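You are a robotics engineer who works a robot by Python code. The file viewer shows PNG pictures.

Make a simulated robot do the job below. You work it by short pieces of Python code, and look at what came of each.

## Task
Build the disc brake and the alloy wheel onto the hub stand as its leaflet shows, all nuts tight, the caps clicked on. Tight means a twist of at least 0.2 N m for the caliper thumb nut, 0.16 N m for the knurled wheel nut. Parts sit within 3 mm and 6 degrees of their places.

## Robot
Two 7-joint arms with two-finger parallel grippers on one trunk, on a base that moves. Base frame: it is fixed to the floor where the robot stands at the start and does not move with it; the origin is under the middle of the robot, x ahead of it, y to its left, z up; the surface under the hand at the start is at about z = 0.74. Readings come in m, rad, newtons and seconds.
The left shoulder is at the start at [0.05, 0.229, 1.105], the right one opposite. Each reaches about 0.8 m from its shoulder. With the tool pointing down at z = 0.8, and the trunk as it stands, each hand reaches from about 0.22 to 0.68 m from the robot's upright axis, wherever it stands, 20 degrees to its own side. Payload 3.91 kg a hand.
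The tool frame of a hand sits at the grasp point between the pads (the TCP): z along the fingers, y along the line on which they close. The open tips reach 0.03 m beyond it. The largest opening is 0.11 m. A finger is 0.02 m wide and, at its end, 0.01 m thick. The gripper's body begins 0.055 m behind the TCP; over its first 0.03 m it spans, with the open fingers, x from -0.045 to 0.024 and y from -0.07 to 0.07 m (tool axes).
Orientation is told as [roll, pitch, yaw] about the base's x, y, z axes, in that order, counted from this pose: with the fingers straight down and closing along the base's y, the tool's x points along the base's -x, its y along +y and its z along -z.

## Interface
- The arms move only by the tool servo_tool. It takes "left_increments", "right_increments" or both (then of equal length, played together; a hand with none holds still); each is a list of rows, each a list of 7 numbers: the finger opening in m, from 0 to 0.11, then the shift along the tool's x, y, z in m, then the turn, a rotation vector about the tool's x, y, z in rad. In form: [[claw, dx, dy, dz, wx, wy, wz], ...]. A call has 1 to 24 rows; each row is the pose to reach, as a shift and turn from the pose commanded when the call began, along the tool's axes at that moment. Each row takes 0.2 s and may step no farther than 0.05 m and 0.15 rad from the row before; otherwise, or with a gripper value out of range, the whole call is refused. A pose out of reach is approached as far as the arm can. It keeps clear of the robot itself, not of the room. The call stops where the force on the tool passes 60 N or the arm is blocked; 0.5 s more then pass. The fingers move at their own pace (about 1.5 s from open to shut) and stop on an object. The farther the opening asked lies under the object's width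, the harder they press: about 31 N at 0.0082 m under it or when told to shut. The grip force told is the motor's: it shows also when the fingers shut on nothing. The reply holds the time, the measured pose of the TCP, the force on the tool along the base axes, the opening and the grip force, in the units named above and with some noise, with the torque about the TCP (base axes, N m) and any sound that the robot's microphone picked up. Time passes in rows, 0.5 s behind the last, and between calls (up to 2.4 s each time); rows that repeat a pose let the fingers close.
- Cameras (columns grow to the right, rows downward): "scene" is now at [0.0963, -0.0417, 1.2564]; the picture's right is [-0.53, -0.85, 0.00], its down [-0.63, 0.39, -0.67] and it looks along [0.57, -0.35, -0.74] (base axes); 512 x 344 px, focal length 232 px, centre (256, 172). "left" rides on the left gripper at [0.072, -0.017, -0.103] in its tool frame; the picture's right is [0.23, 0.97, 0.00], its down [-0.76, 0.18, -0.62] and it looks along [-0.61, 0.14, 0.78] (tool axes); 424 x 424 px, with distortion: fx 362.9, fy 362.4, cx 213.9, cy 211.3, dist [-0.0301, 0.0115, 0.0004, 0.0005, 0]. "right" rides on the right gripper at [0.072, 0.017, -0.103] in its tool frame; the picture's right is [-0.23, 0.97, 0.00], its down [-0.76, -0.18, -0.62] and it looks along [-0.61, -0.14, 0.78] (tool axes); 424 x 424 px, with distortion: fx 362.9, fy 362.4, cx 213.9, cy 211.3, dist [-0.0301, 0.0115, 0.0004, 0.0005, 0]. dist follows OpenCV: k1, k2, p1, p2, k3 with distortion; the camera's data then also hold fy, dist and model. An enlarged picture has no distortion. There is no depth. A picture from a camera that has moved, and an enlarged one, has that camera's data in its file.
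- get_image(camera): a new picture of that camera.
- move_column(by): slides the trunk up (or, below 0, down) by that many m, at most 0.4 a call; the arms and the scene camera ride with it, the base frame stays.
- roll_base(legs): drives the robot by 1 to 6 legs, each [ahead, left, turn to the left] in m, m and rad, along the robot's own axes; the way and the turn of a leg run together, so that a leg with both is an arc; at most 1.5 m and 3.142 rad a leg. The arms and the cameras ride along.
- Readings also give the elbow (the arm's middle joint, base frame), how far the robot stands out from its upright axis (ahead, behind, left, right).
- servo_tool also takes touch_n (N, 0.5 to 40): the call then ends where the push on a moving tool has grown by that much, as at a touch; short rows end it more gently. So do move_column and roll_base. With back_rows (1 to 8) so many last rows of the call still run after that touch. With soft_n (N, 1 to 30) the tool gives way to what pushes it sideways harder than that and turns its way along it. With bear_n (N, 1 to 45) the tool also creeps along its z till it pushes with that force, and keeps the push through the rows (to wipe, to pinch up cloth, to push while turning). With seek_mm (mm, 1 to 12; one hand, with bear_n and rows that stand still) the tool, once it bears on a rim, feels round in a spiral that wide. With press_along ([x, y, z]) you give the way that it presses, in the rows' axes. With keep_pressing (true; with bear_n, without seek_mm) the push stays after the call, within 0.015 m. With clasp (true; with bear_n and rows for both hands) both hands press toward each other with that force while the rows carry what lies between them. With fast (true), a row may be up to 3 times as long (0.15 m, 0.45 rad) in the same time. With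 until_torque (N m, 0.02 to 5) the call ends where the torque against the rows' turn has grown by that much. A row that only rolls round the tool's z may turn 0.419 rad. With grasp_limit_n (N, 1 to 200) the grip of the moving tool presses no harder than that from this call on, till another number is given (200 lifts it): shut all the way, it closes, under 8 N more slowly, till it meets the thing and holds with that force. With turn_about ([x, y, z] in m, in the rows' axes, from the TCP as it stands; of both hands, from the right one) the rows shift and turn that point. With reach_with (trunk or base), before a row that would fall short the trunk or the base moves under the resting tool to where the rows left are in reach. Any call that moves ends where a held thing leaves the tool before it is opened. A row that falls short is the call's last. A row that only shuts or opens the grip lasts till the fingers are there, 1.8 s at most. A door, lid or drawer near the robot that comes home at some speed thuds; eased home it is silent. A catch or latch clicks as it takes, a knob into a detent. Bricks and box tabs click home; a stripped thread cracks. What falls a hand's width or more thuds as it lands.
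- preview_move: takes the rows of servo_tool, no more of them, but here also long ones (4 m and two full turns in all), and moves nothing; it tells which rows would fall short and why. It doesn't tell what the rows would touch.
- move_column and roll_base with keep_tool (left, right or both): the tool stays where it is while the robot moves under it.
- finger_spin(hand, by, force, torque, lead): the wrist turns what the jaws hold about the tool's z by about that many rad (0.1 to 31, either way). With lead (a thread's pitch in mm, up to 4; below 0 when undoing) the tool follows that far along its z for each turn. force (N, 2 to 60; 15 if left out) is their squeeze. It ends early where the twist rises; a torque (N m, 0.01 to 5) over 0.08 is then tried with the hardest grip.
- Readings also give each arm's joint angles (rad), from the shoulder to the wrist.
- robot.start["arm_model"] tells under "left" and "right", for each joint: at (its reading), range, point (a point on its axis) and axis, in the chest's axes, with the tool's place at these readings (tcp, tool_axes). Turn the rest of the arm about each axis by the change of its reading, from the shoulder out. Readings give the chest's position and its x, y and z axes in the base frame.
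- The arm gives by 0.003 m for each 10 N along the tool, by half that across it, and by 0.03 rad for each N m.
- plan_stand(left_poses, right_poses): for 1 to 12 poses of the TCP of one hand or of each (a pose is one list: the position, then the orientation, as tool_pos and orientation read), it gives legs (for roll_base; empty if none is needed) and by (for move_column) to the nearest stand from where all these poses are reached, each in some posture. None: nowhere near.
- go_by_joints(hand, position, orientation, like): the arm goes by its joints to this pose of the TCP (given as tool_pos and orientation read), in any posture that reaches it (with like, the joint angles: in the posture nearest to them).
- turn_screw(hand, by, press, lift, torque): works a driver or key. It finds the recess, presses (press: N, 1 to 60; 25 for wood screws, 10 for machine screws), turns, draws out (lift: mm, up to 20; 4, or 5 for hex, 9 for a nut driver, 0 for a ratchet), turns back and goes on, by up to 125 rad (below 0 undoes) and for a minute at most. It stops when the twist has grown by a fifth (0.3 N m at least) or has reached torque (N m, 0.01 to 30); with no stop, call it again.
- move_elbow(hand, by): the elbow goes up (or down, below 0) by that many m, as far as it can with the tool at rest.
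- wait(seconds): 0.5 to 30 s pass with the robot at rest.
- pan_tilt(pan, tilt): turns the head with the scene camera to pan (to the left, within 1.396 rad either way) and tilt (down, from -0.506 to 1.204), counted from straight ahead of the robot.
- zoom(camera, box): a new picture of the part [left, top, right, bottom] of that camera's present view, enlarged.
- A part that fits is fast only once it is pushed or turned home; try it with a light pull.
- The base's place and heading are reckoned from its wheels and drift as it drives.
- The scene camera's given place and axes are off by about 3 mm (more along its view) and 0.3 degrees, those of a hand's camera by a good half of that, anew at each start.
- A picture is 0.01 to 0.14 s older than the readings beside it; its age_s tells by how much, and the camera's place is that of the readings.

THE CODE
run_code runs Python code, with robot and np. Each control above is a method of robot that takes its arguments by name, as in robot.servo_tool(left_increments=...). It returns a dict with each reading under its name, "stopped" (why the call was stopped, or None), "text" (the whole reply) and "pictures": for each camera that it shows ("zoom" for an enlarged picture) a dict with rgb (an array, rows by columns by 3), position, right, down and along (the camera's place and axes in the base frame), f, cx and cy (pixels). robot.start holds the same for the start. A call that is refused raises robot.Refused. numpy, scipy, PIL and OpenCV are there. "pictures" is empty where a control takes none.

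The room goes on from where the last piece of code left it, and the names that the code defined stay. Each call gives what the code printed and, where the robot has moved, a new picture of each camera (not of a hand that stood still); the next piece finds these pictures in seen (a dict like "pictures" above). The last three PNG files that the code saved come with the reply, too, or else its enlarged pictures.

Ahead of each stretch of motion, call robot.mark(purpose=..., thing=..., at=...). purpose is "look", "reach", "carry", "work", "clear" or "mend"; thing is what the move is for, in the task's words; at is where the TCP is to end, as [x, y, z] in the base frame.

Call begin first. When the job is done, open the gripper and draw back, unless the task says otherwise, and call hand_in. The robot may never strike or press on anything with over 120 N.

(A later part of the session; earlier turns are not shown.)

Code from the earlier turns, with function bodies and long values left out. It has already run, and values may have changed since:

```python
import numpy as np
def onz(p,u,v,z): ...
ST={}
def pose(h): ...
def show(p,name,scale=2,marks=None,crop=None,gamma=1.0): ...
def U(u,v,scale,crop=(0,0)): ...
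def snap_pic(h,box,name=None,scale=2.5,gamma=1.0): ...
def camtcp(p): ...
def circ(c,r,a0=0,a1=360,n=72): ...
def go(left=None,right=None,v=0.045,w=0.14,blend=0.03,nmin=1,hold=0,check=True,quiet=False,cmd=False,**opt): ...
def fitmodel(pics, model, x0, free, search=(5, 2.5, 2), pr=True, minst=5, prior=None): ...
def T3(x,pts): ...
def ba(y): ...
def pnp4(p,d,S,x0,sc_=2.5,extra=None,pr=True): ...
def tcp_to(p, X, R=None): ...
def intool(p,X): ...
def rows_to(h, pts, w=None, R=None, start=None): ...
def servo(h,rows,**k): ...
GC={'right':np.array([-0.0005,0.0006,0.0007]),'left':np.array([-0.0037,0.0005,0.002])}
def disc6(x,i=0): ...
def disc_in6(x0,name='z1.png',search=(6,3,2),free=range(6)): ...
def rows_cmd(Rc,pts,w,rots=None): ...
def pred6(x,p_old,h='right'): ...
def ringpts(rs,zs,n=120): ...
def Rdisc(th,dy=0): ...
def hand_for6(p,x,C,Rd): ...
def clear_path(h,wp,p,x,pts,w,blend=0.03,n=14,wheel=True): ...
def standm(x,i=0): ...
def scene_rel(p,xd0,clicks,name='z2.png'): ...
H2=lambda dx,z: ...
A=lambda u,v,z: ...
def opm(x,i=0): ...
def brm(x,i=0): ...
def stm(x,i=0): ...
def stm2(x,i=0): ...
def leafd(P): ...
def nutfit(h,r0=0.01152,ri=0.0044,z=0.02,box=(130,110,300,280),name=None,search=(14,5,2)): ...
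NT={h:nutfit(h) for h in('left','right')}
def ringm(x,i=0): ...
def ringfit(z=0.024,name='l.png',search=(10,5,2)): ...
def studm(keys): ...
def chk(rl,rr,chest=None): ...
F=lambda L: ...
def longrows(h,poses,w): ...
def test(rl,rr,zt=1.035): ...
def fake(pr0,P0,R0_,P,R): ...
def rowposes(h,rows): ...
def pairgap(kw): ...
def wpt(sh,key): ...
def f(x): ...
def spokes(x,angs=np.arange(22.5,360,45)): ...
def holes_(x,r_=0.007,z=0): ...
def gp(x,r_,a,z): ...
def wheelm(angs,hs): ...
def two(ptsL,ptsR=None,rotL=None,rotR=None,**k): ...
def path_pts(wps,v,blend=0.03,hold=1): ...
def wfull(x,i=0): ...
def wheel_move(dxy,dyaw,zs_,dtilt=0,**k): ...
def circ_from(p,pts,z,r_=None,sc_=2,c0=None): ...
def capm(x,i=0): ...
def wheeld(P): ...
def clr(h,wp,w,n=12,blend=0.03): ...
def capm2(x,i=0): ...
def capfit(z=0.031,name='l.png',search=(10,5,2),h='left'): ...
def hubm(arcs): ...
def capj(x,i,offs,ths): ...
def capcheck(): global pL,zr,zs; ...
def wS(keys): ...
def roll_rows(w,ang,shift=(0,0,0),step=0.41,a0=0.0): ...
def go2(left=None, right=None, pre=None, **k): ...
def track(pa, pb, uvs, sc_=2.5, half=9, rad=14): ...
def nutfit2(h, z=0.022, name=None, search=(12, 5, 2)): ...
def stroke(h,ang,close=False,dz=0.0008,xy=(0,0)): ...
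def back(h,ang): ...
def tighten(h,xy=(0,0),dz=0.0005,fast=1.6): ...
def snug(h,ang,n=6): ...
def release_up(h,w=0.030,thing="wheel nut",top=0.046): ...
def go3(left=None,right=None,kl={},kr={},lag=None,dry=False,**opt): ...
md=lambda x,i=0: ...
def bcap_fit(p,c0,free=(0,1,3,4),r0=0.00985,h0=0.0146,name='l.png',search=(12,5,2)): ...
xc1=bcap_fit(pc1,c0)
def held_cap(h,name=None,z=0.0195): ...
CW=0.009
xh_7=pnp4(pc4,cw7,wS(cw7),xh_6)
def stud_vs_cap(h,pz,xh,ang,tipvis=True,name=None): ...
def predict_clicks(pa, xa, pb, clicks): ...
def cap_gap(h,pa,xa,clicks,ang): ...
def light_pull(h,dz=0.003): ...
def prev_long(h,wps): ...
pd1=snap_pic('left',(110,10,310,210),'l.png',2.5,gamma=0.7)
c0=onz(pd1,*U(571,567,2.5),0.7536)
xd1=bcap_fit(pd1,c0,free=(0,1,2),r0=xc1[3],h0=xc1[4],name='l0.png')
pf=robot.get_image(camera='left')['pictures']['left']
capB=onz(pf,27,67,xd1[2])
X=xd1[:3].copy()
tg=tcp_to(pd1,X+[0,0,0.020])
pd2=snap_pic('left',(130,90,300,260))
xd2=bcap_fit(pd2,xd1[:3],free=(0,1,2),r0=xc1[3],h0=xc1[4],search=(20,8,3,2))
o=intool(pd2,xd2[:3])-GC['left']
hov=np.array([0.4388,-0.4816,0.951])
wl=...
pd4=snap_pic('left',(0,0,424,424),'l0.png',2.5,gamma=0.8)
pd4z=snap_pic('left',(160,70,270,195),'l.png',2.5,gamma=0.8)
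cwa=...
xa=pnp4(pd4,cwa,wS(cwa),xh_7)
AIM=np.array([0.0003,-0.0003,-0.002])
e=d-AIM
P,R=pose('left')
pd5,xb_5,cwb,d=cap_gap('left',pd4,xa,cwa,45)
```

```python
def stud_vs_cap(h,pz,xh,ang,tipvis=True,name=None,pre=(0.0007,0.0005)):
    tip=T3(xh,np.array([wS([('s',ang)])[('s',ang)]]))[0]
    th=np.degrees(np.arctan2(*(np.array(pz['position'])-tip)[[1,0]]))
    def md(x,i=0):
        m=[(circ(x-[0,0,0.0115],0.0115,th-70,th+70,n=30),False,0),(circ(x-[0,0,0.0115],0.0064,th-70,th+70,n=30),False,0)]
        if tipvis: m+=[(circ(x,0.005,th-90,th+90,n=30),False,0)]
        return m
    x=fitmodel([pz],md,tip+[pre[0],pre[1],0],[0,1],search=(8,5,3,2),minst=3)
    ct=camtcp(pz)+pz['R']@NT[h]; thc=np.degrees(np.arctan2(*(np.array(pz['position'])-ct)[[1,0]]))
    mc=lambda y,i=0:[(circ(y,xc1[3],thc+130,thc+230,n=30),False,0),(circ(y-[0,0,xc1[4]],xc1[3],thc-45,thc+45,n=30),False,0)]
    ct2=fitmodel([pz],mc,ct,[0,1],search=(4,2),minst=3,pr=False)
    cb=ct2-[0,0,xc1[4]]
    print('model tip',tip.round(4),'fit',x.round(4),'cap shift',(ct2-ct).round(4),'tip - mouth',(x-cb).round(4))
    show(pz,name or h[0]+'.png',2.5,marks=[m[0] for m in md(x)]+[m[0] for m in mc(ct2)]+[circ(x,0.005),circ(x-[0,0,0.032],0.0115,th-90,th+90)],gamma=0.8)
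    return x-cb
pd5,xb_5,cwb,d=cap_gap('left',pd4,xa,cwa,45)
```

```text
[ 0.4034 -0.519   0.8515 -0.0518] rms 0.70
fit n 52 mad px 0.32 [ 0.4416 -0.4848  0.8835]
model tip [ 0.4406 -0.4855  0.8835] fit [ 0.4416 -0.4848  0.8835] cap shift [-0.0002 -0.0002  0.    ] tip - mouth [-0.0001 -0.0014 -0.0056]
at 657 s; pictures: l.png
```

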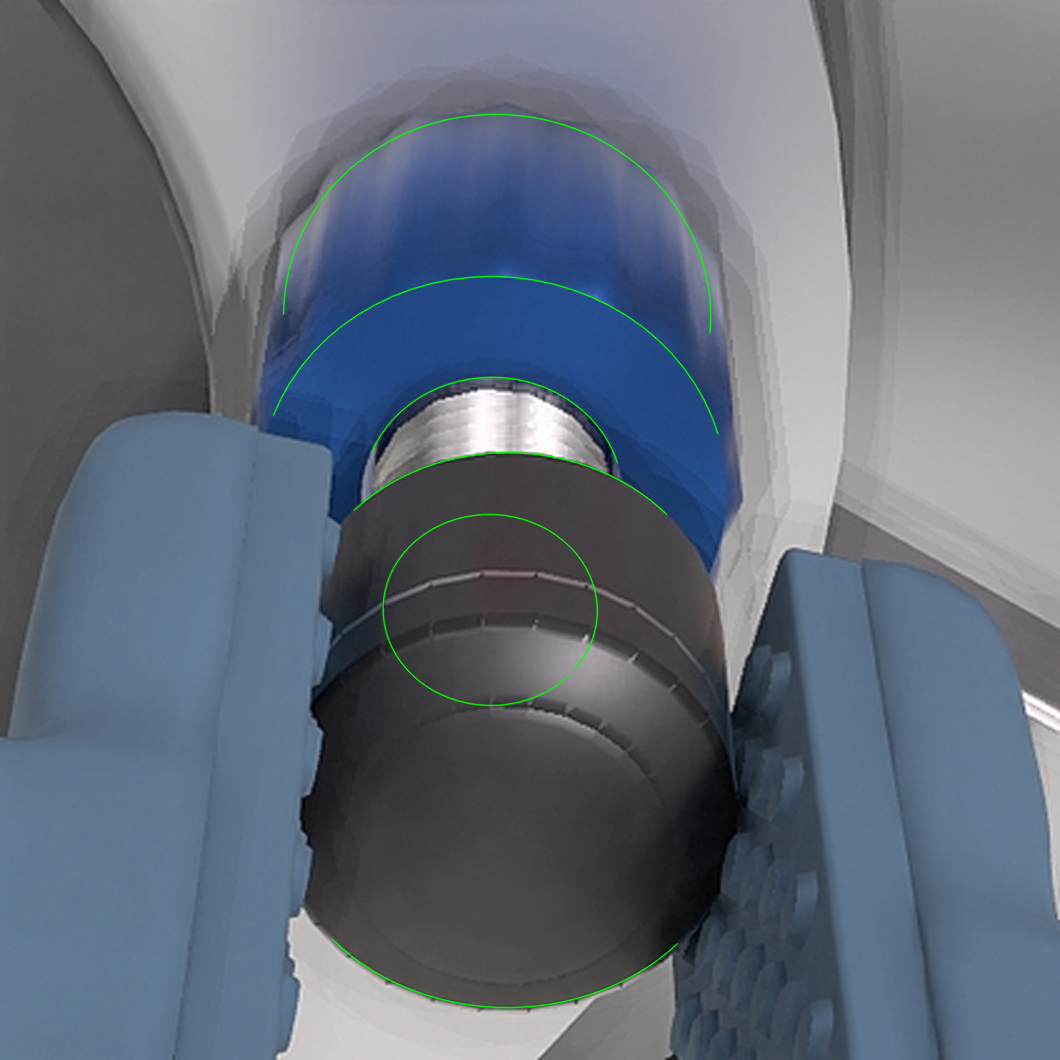

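```python
robot.mark(purpose="work",thing="black nut cap",at=[0.4383,-0.481,0.909])
dx,dy=-0.0004,-0.0010
pts=[[dx,dy,-z] for z in (0.001,0.0025,0.004,0.006,0.008,0.010,0.012,0.014)]
r=servo('left',rows_to('left',pts),touch_n=5)
if 'snap' not in str(r.get('heard')):
    r=servo('left',[[CW,0,0,0,0,0,0]]*4,bear_n=22,seek_mm=3)
pd6,xb_6,cwc,d=cap_gap('left',pd4,xa,cwa,45)
```

```text
t 658.5 stopped: None
  left p [ 0.4391 -0.4807  0.9106] o [-4.000e-03  1.000e-03 -1.143e+00] F [0.3, -0.9, 1.9] T [-0.03, 0.05, 0.01] w 0.0187 gf 30.5 q [ 1.36 -0.1  -1.67  0.93 -1.69  1.38 -1.54]
  > left joints allow a turn about the tool's z of: [1.396, -4.538]
t 660.9 stopped: stopped in row 4 (left hand): it sank and bears again, or is held from two sides; the commanded pose is now the measured one
  left p [ 0.4388 -0.4818  0.9071] o [ 3.000e-03  1.000e-03 -1.146e+00] F [-0.3, 2.1, 1.3] T [0.07, 0.04, 0.01] w 0.0187 gf 30.6 q [ 1.36 -0.12 -1.68  0.91 -1.69  1.38 -1.55]
  > left joints allow a turn about the tool's z of: [1.396, -4.538]
  > the left tool went since the first touch: [-0.0008, -0.0003, -0.0027]
  > heard: snap
  > stopped in row 4 (left hand): it sank and bears again, or is held from two sides; the commanded pose is now the measured one
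[ 0.403  -0.5182  0.8504 -0.0532] rms 0.78
fit n 23 mad px 0.03 [ 0.4412 -0.4842  0.8824]
model tip [ 0.4402 -0.4848  0.8824] fit [ 0.4412 -0.4842  0.8824] cap shift [-0.0009 -0.0006  0.    ] tip - mouth [0.0014 0.     0.0107]
at 661 s; pictures: scene, left, l.png
```

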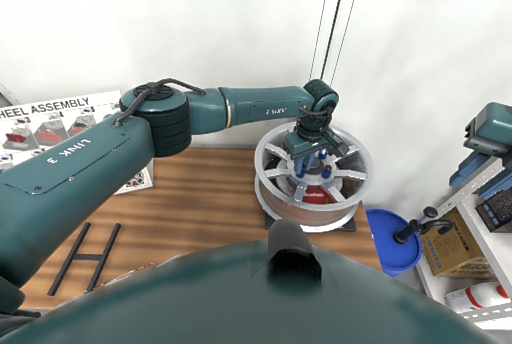

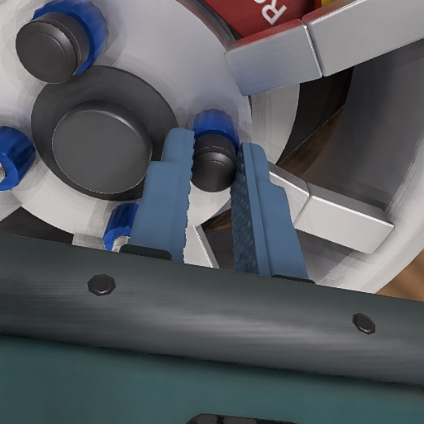

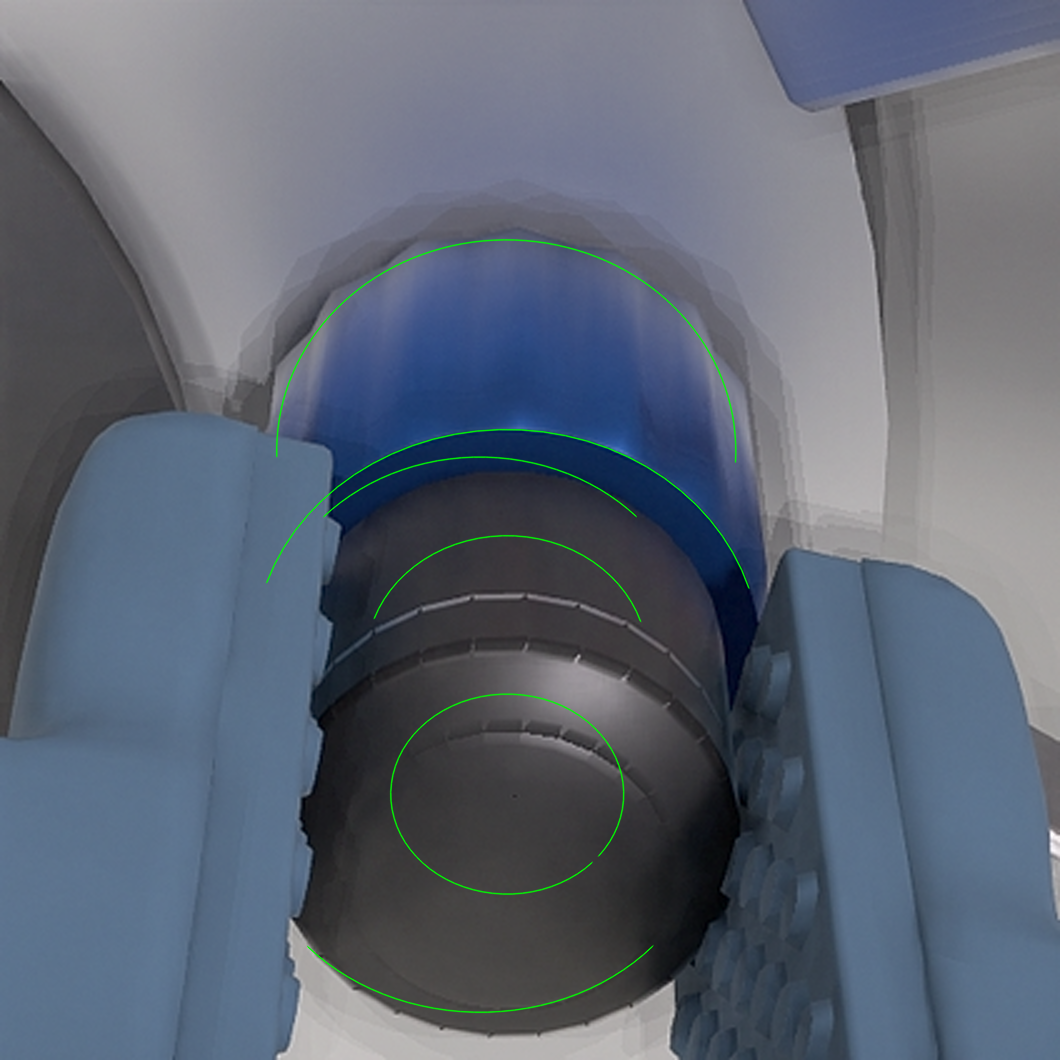

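```python
r=light_pull('left',0.0035)
```

```text
t 662.1 stopped: None
  left p [ 0.4369 -0.4811  0.9115] o [ 3.000e-03 -1.000e-03 -1.144e+00] F [-0.6, 0.7, -0.3] T [-0.01, -0.01, -0.03] w 0.0187 gf 30.8 q [ 1.36 -0.11 -1.67  0.92 -1.69  1.39 -1.54]
  > left joints allow a turn about the tool's z of: [1.396, -4.538]
  > heard: pop
   mean force [-0.53, 0.57, -2.24] pop
at 662 s; pictures: scene, left
```

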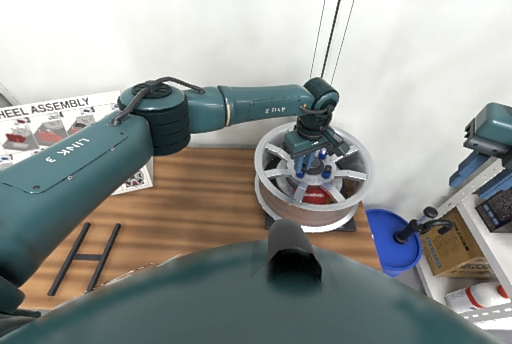

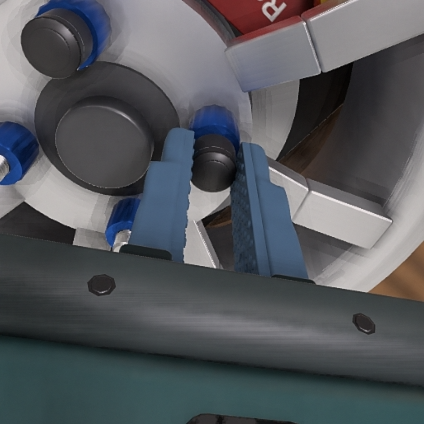

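```python
robot.mark(purpose="work",thing="black nut cap",at=[0.4388,-0.4815,0.908])
r=servo('left',rows_to('left',[[0.0003,0,0.003],[0.0006,0,0.007],[0.0006,0,0.0095],[0.0006,0,0.0095]]))
pd7=held_cap('left',name='l1.png',z=0.0185)
pd6,xb_6,cwc,d=cap_gap('left',pd4,xa,cwa,45)
```

```text
t 663.2 stopped: None
  left p [ 0.4381 -0.4818  0.9204] o [ 0.004  0.    -1.147] F [0.3, 0.7, 0.0] T [-0.01, -0.02, -0.02] w 0.0187 gf 30.5 q [ 1.38 -0.11 -1.66  0.93 -1.68  1.4  -1.54]
  > left joints allow a turn about the tool's z of: [1.396, -4.538]
fit n 67 mad px 0.23 [ 0.4394 -0.4844  0.9024  0.0097  0.0142]
from GC [ 0.0003 -0.0006  0.0171]
[ 0.4023 -0.519   0.8513 -0.0514] rms 0.65
fit n 53 mad px 0.29 [ 0.4404 -0.4848  0.8833]
model tip [ 0.4394 -0.4855  0.8833] fit [ 0.4404 -0.4848  0.8833] cap shift [0. 0. 0.] tip - mouth [ 0.001  -0.0004 -0.0049]
at 663 s; pictures: scene, left, l1.png, l.png
```

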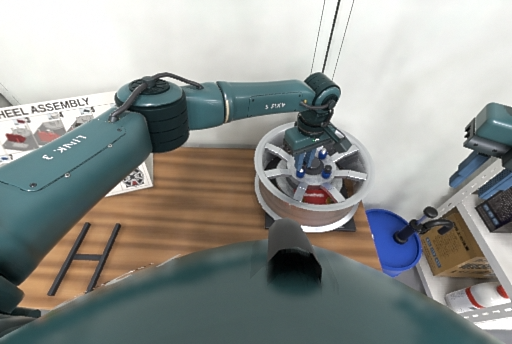

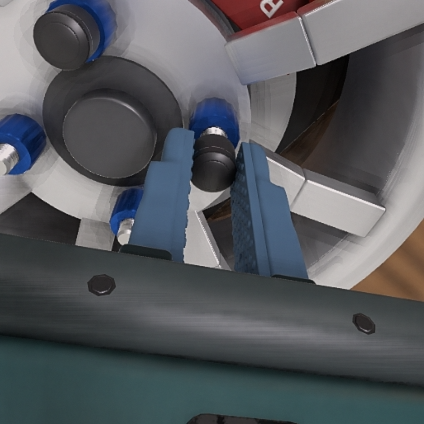

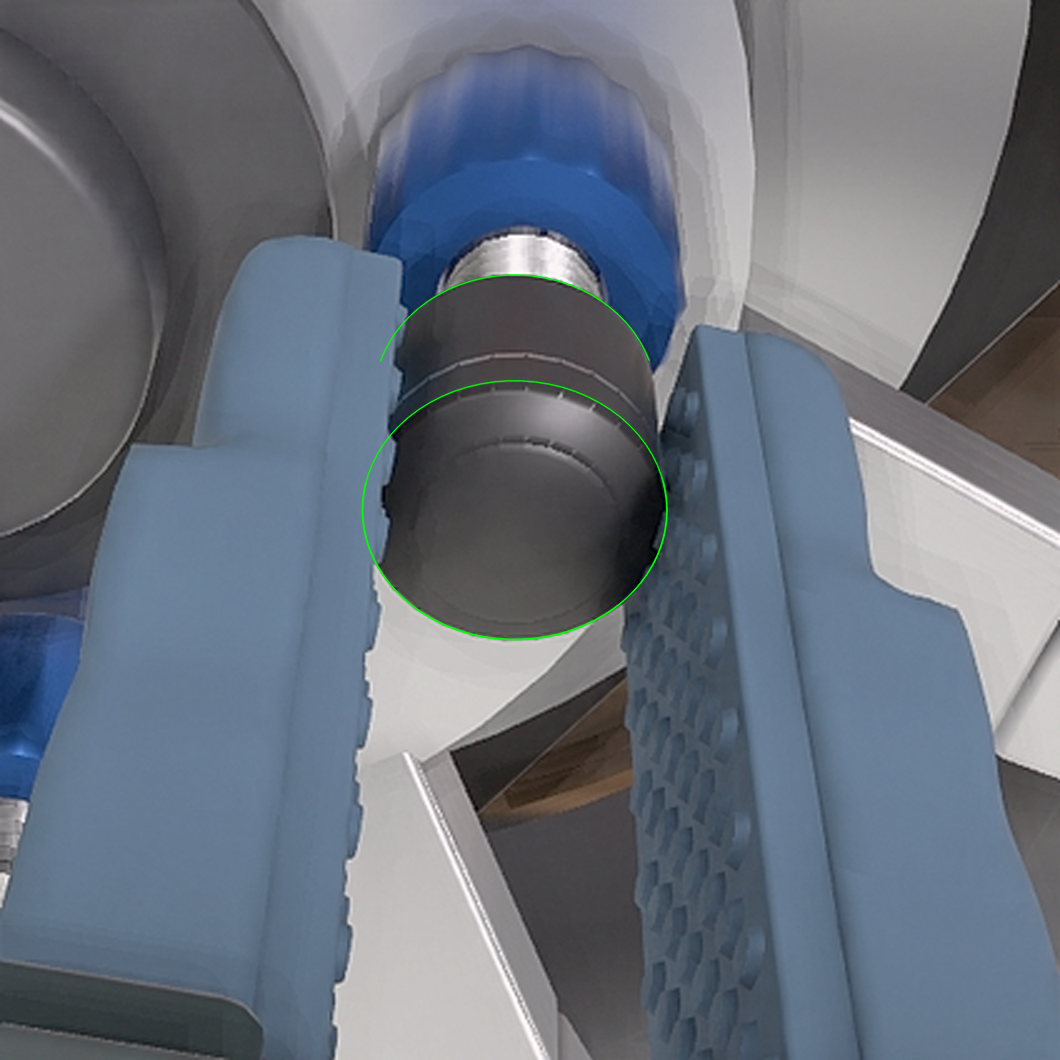

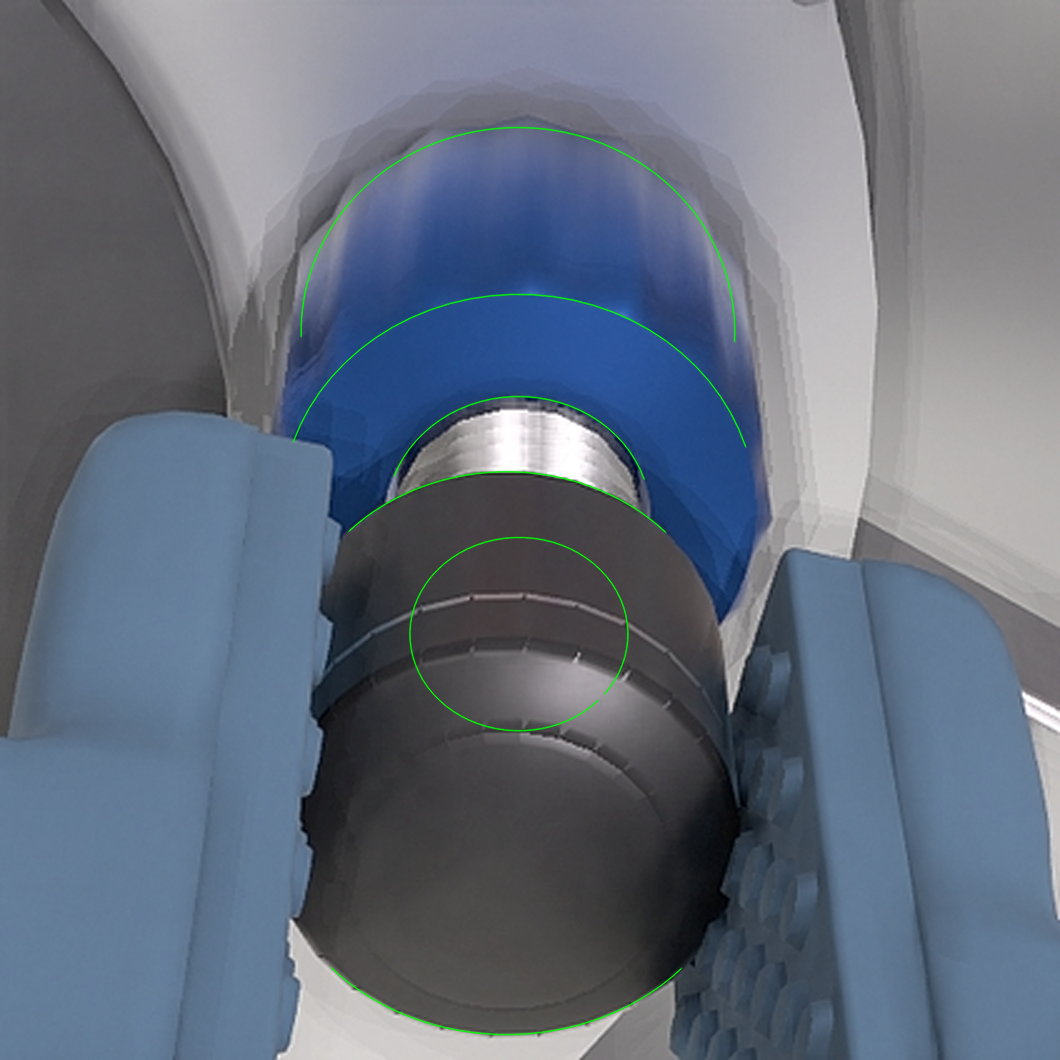

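```python
dx,dy=0.0005,0.0
pts=[[dx,dy,-z] for z in (0.001,0.0025,0.004,0.006,0.008,0.010,0.012,0.0135)]
r=servo('left',rows_to('left',pts),touch_n=5)
if 'snap' not in str(r.get('heard')):
    r=servo('left',[[CW,0,0,0,0,0,0]]*4,bear_n=18,seek_mm=3)
pz=snap_pic('left',(160,85,270,195),'l.png',2.5,gamma=0.8)
```

```text
t 664.8 stopped: stopped in row 5 (left hand): the force on the tool changed by as much as was asked; the commanded pose now lies on the row's line, as far along as the tool got
  left p [ 0.4386 -0.4823  0.9167] o [ 0.004  0.    -1.147] F [-0.3, 0.2, 0.2] T [0.02, 0.01, 0.0] w 0.0187 gf 31.3 q [ 1.38 -0.11 -1.67  0.92 -1.68  1.4  -1.54]
  > left joints allow a turn about the tool's z of: [1.396, -4.538]
  > stopped in row 5 (left hand): the force on the tool changed by as much as was asked; the commanded pose now lies on the row's line, as far along as the tool got
t 667.3 stopped: stopped in row 4 (left hand): it sank and bears again, or is held from two sides; the commanded pose is now the measured one
  left p [ 0.4383 -0.4812  0.9082] o [-0.002  0.002 -1.149] F [0.7, 3.6, 3.5] T [0.09, 0.02, -0.01] w 0.0187 gf 30.4 q [ 1.36 -0.11 -1.68  0.91 -1.69  1.38 -1.56]
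  > left joints allow a turn about the tool's z of: [1.396, -4.538]
  > the left tool went since the first touch: [-0.0008, 0.0014, -0.0101]
  > heard: snap
  > stopped in row 4 (left hand): it sank and bears again, or is held from two sides; the commanded pose is now the measured one
at 667 s; pictures: scene, left, l.png
```

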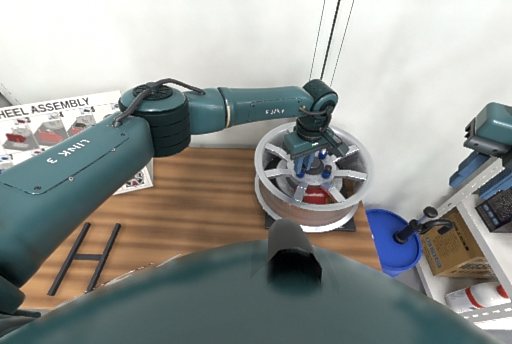

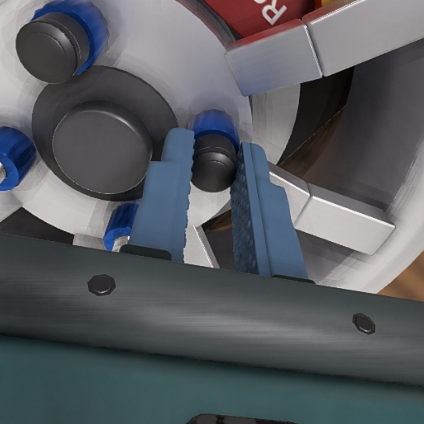

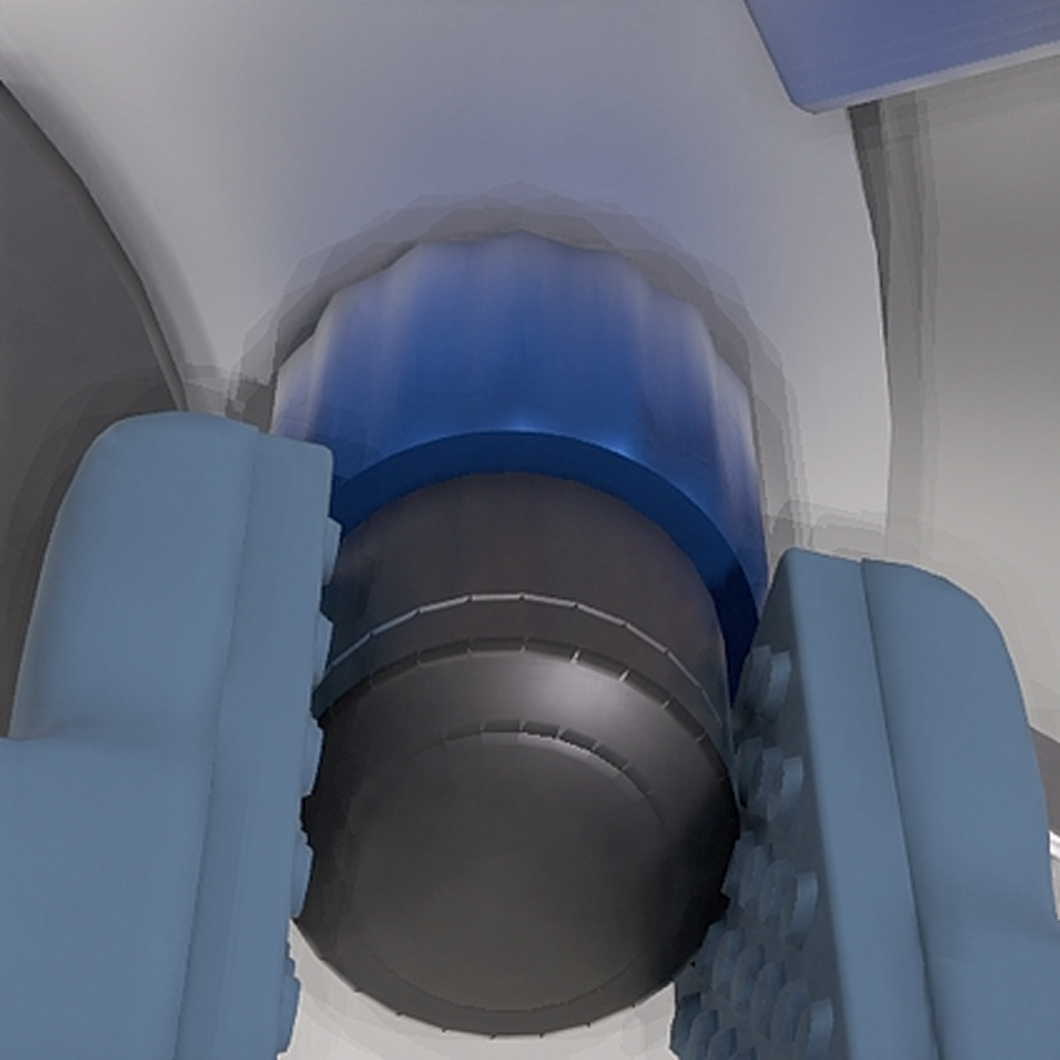

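```python
r=light_pull('left',0.0018)
```

```text
t 668.4 stopped: None
  left p [ 0.4383 -0.4813  0.9082] o [-0.002  0.002 -1.149] F [-0.3, 3.0, 0.9] T [0.04, -0.01, -0.03] w 0.0187 gf 30.5 q [ 1.36 -0.11 -1.68  0.91 -1.69  1.38 -1.56]
  > left joints allow a turn about the tool's z of: [1.396, -4.538]
   mean force [0.64, 2.57, 1.31] None
at 668 s; pictures: scene
```

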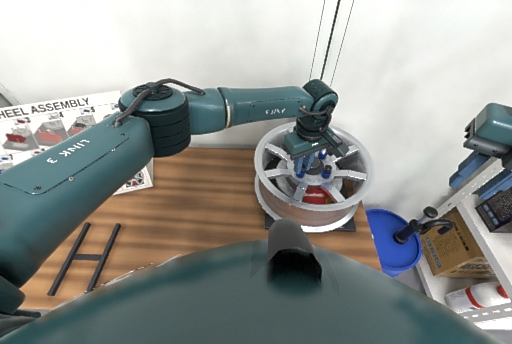

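```python
r=light_pull('left',0.002)
```

```text
t 669.5 stopped: None
  left p [ 0.4383 -0.4813  0.9082] o [-0.002  0.004 -1.149] F [0.7, 2.1, -3.8] T [0.05, 0.03, 0.0] w 0.0187 gf 30.6 q [ 1.36 -0.11 -1.68  0.91 -1.69  1.38 -1.55]
  > left joints allow a turn about the tool's z of: [1.396, -4.538]
   mean force [-0.86, 2.04, -4.29] None
at 670 s; pictures: scene
```

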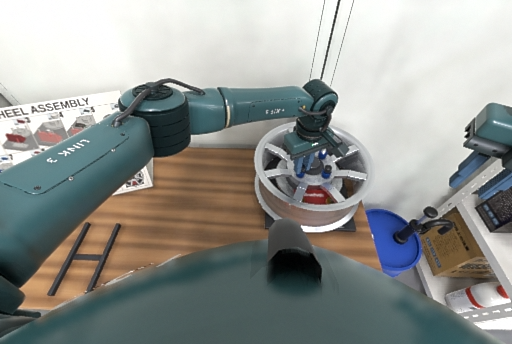

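```python
release_up('left',w=0.028,thing="black nut cap",top=0.04)
capA=np.array([0.705,-0.211,0.7536])
wl=[((0.47,-0.47,0.965),None,0.04),((0.75,-0.37,0.985),None,0.04),((1.08,-0.27,0.985),None,0.04)]
wr=[((0.50,-0.285,0.99),1.6,0.04),((0.68,-0.235,0.885),2.0,0.04),((capA[0],capA[1],0.824),2.0,0.04)]
print(clr('left',wl,0.04,n=12),clr('right',wr,0.04,n=12))
kw=go3(wl,wr,kr=dict(hold=1),lag={'right':4},dry=True); print(pairgap(kw))
```

```text
t 671.8 stopped: None
  left p [ 0.4366 -0.4806  0.951 ] o [-0.002  0.002 -1.149] F [-0.2, -0.2, -0.5] T [0.0, 0.0, 0.01] w 0.0281 gf 0.1 q [ 1.43 -0.09 -1.64  0.98 -1.65  1.45 -1.52]
  > left joints allow a turn about the tool's z of: [1.396, -4.538]
[0.04, 0.055, 0.06, 0.072, 0.116, 0.172, 0.23, 0.288, 0.348, 0.408, 0.465, 0.524] [0.196, 0.17, 0.148, 0.131, 0.119, 0.107, 0.101, 0.111, 0.137, 0.162, 0.182, 0.204]
{'left_increments': 17, 'right_increments': 20}
hands gap 0.14 leaflet 0.264
[[ 0.14   0.164  0.194  0.228  0.245  0.243  0.243  0.244  0.246  0.249
   0.249  0.25   0.253  0.259  0.265  0.261  0.249  0.241  0.238  0.238]
 [ 0.404  0.374  0.346  0.32   0.299  0.283  0.273  0.269  0.266  0.264
   0.265  0.267  0.268  0.27   0.271  0.272  0.273  0.273  0.273  0.273]
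 [-0.544 -0.53  -0.516 -0.501 -0.487 -0.472 -0.457 -0.443 -0.43  -0.417
  -0.404 -0.392 -0.379 -0.366 -0.354 -0.344 -0.34  -0.34  -0.34  -0.34 ]]
at 672 s; pictures: scene, left
```

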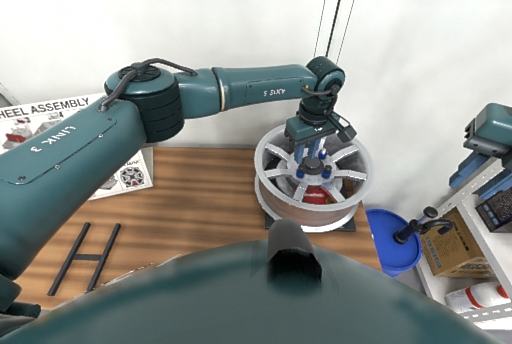

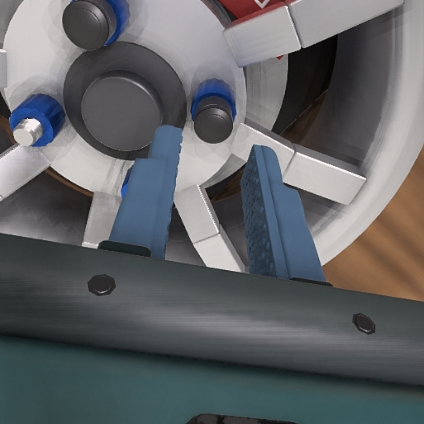

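```python
robot.mark(purpose="reach",thing="black nut cap",at=[float(capA[0]),float(capA[1]),0.774])
r=go3(wl,wr,kr=dict(hold=1),lag={'right':4})
pa1=snap_pic('right',(110,10,310,210),'r.png',2.5,gamma=0.7)
```

```text
{'left_increments': 17, 'right_increments': 20}
hands gap 0.14 leaflet 0.264
t 676.0 stopped: None
  left p [ 1.0785 -0.2689  0.9839] o [-0.002  0.002 -1.149] F [-0.2, 0.3, -0.7] T [-0.01, -0.01, -0.01] w 0.0403 gf 0.1 q [ 1.47  2.03 -1.67  2.01 -1.61  1.38 -2.62]
  right p [ 0.7076 -0.2089  0.8248] o [0.000e+00 2.000e-03 2.003e+00] F [-0.3, 0.2, -0.5] T [0.0, -0.03, 0.01] w 0.0405 gf 0.1 q [ 1.   -0.3  -1.86  1.5  -2.11  1.45  1.36]
  > left joints allow a turn about the tool's z of: [0.349, -5.585]
  > right joints allow a turn about the tool's z of: [1.92, -4.363]
at 676 s; pictures: scene, right, left, r.png
```

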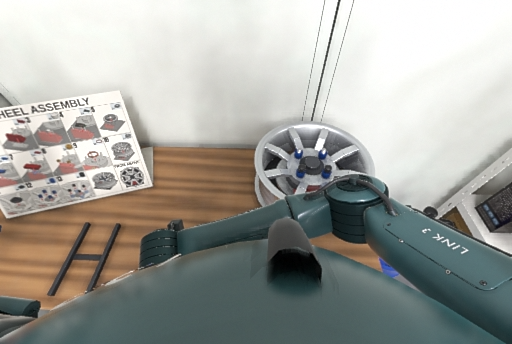

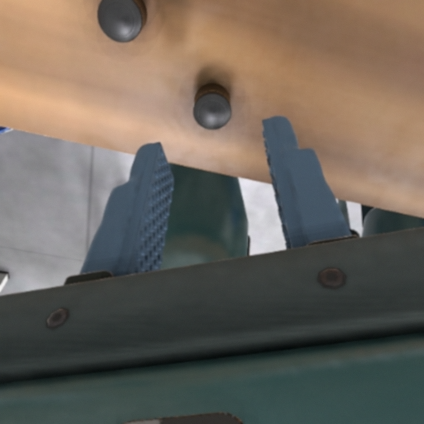

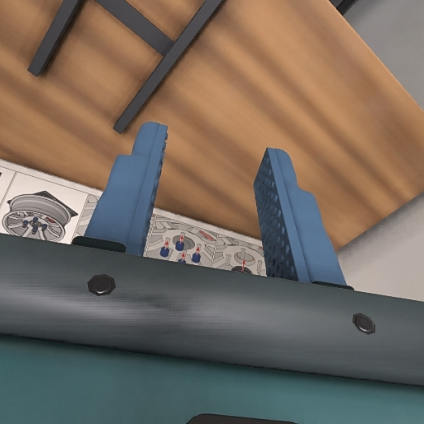

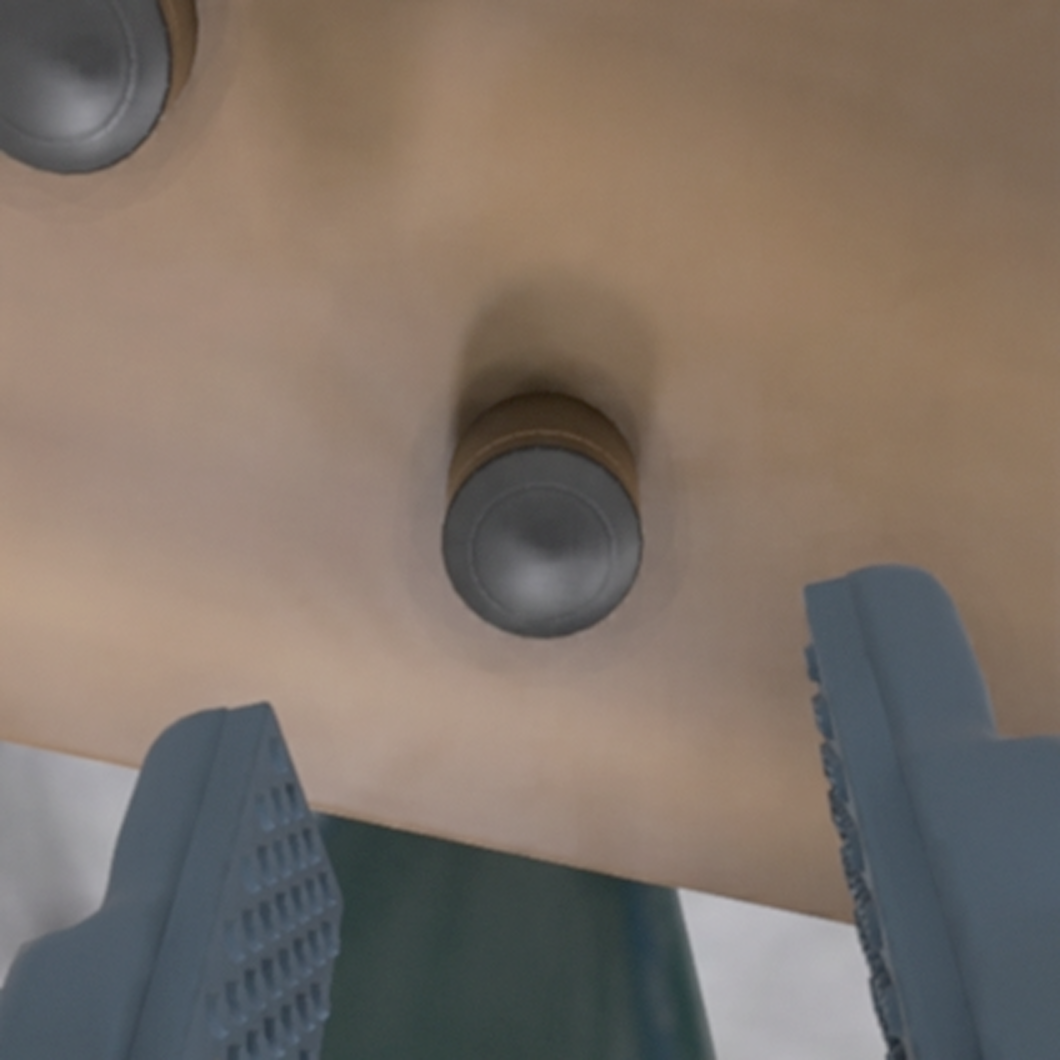

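```python
print(ST['right_elbow'])
c0=onz(pa1,*U(542,541,2.5),0.7536)
xa1=bcap_fit(pa1,c0,free=(0,1,2),r0=xc1[3],h0=xc1[4],name='r0.png')
pf=robot.get_image(camera='right')['pictures']['right']; capB=onz(pf,120,18,xa1[2]); print('cap B',capB)
X=xa1[:3].copy(); assert abs(X[2]-0.7536)<0.004
tg=tcp_to(pa1,X+[0,0,0.0205]); P,R=pose('right'); print(tg,tg-P)
r=go(right=[(tg+[0,0,0.02],None,0.032),(tg,None,0.032)],v=0.016,blend=0.012,hold=1)
pa2=snap_pic('right',(130,90,300,260))
xa2=bcap_fit(pa2,xa1[:3],free=(0,1,2),r0=xc1[3],h0=xc1[4],search=(20,8,3,2),name='r.png')
o=intool(pa2,xa2[:3])-GC['right']; print('from GC',o)
```

```text
[0.4143, -0.2559, 1.0609]
fit n 76 mad px 0.26 [ 0.7092 -0.2099  0.7531  0.0097  0.0142]
cap B [ 0.75638339 -0.24366192  0.75306417]
[ 0.70905059 -0.20949947  0.77630896] [ 0.00145059 -0.00059947 -0.04849104]
t 677.3 stopped: None
  right p [ 0.7067 -0.2086  0.7746] o [0.000e+00 2.000e-03 2.004e+00] F [0.1, -0.1, 0.8] T [-0.03, 0.02, -0.02] w 0.0326 gf 0.1 q [ 0.93 -0.3  -1.94  1.38 -2.16  1.35  1.31]
  > right joints allow a turn about the tool's z of: [1.92, -4.363]
fit n 72 mad px 0.27 [ 0.7098 -0.2091  0.7539  0.0097  0.0142]
from GC [ 0.00082415 -0.00239284  0.02010573]
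at 677 s; pictures: scene, right, r0.png, r.png
```

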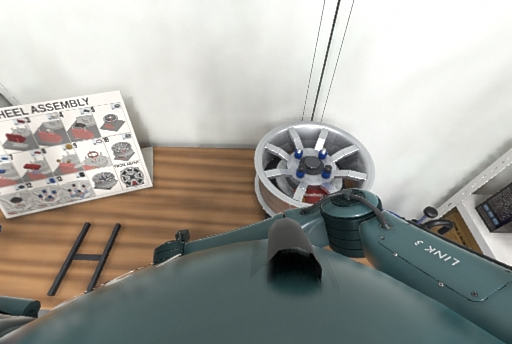

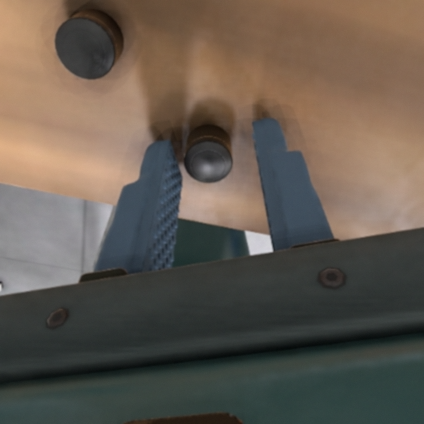

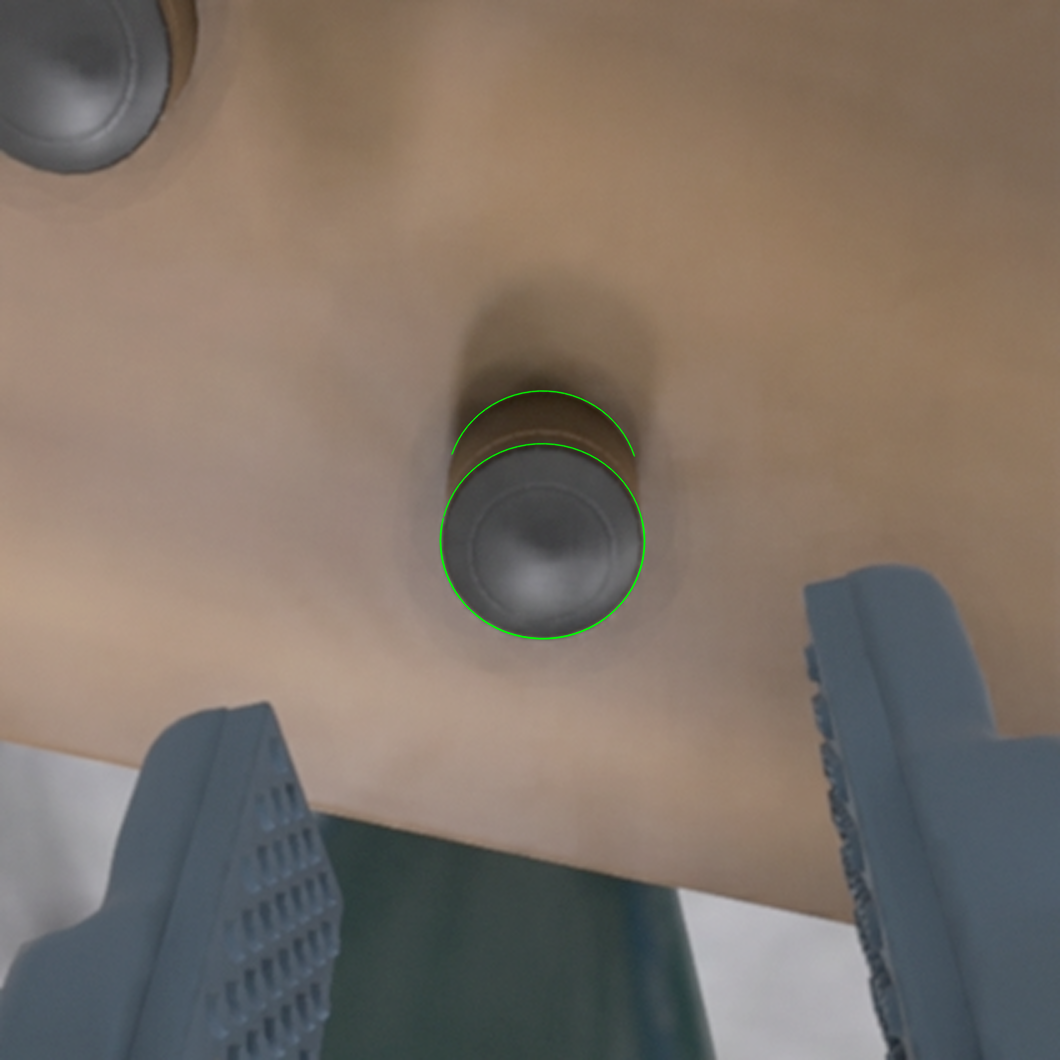

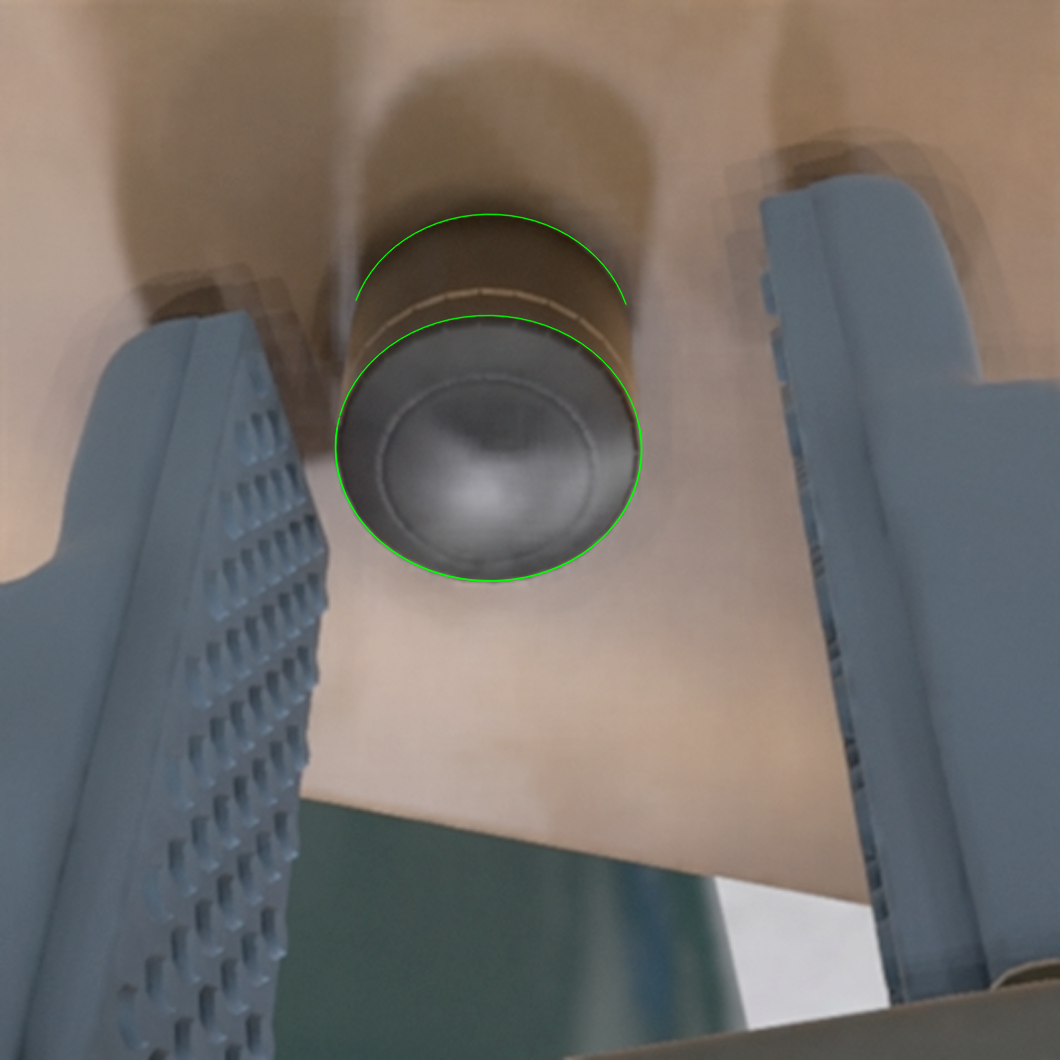

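```python
r=servo('right',[[0.026,0.0007,-0.002,0,0,0,0]]+[[CW,0.0007,-0.002,0,0,0,0]]*2)
pa3=held_cap('right',name='r1.png')
assert 0.016<ST['right_grip_width']<0.021
P,R=pose('right')
hov=np.array([0.3648,-0.5485,0.952])
wr=[(P+[-0.002,-0.002,0.04],None,CW),((0.665,-0.25,0.89),None,CW),((0.56,-0.35,0.96),None,CW),((0.40,-0.512,0.965),None,CW),(hov,None,CW)]
print(clr('right',wr,0.02,n=20))
robot.mark(purpose="carry",thing="black nut cap",at=[0.3648,-0.5485,0.909])
r=go(right=wr,hold=1)
pa4=snap_pic('right',(0,0,424,424),'r0.png',2.5,gamma=0.8)
pa4z=snap_pic('right',(160,65,270,190),'r.png',2.5,gamma=0.8)
```

```text
t 678.2 stopped: None
  right p [ 0.709  -0.2105  0.7769] o [0.000e+00 2.000e-03 2.003e+00] F [0.6, 1.0, 0.7] T [-0.01, 0.0, 0.01] w 0.0182 gf 29.0 q [ 0.93 -0.31 -1.94  1.37 -2.15  1.34  1.31]
  > right joints allow a turn about the tool's z of: [1.92, -4.363]
fit n 57 mad px 0.27 [ 0.7079 -0.2111  0.754   0.0097  0.0142]
from GC [0.0001 0.0004 0.02  ]
[0.205, 0.202, 0.191, 0.176, 0.163, 0.149, 0.135, 0.116, 0.092, 0.073, 0.058, 0.05, 0.05, 0.051, 0.052, 0.052, 0.053, 0.053, 0.048, 0.041]
t 681.6 stopped: None
  right p [ 0.3642 -0.5484  0.948 ] o [0.000e+00 2.000e-03 2.004e+00] F [0.1, -0.1, 0.4] T [0.0, 0.0, -0.01] w 0.0182 gf 29.5 q [ 1.38  0.33 -1.5   1.02 -1.73  1.48  0.14]
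  > right joints allow a turn about the tool's z of: [2.793, -3.142]
at 682 s; pictures: scene, right, r1.png, r0.png, r.png
```

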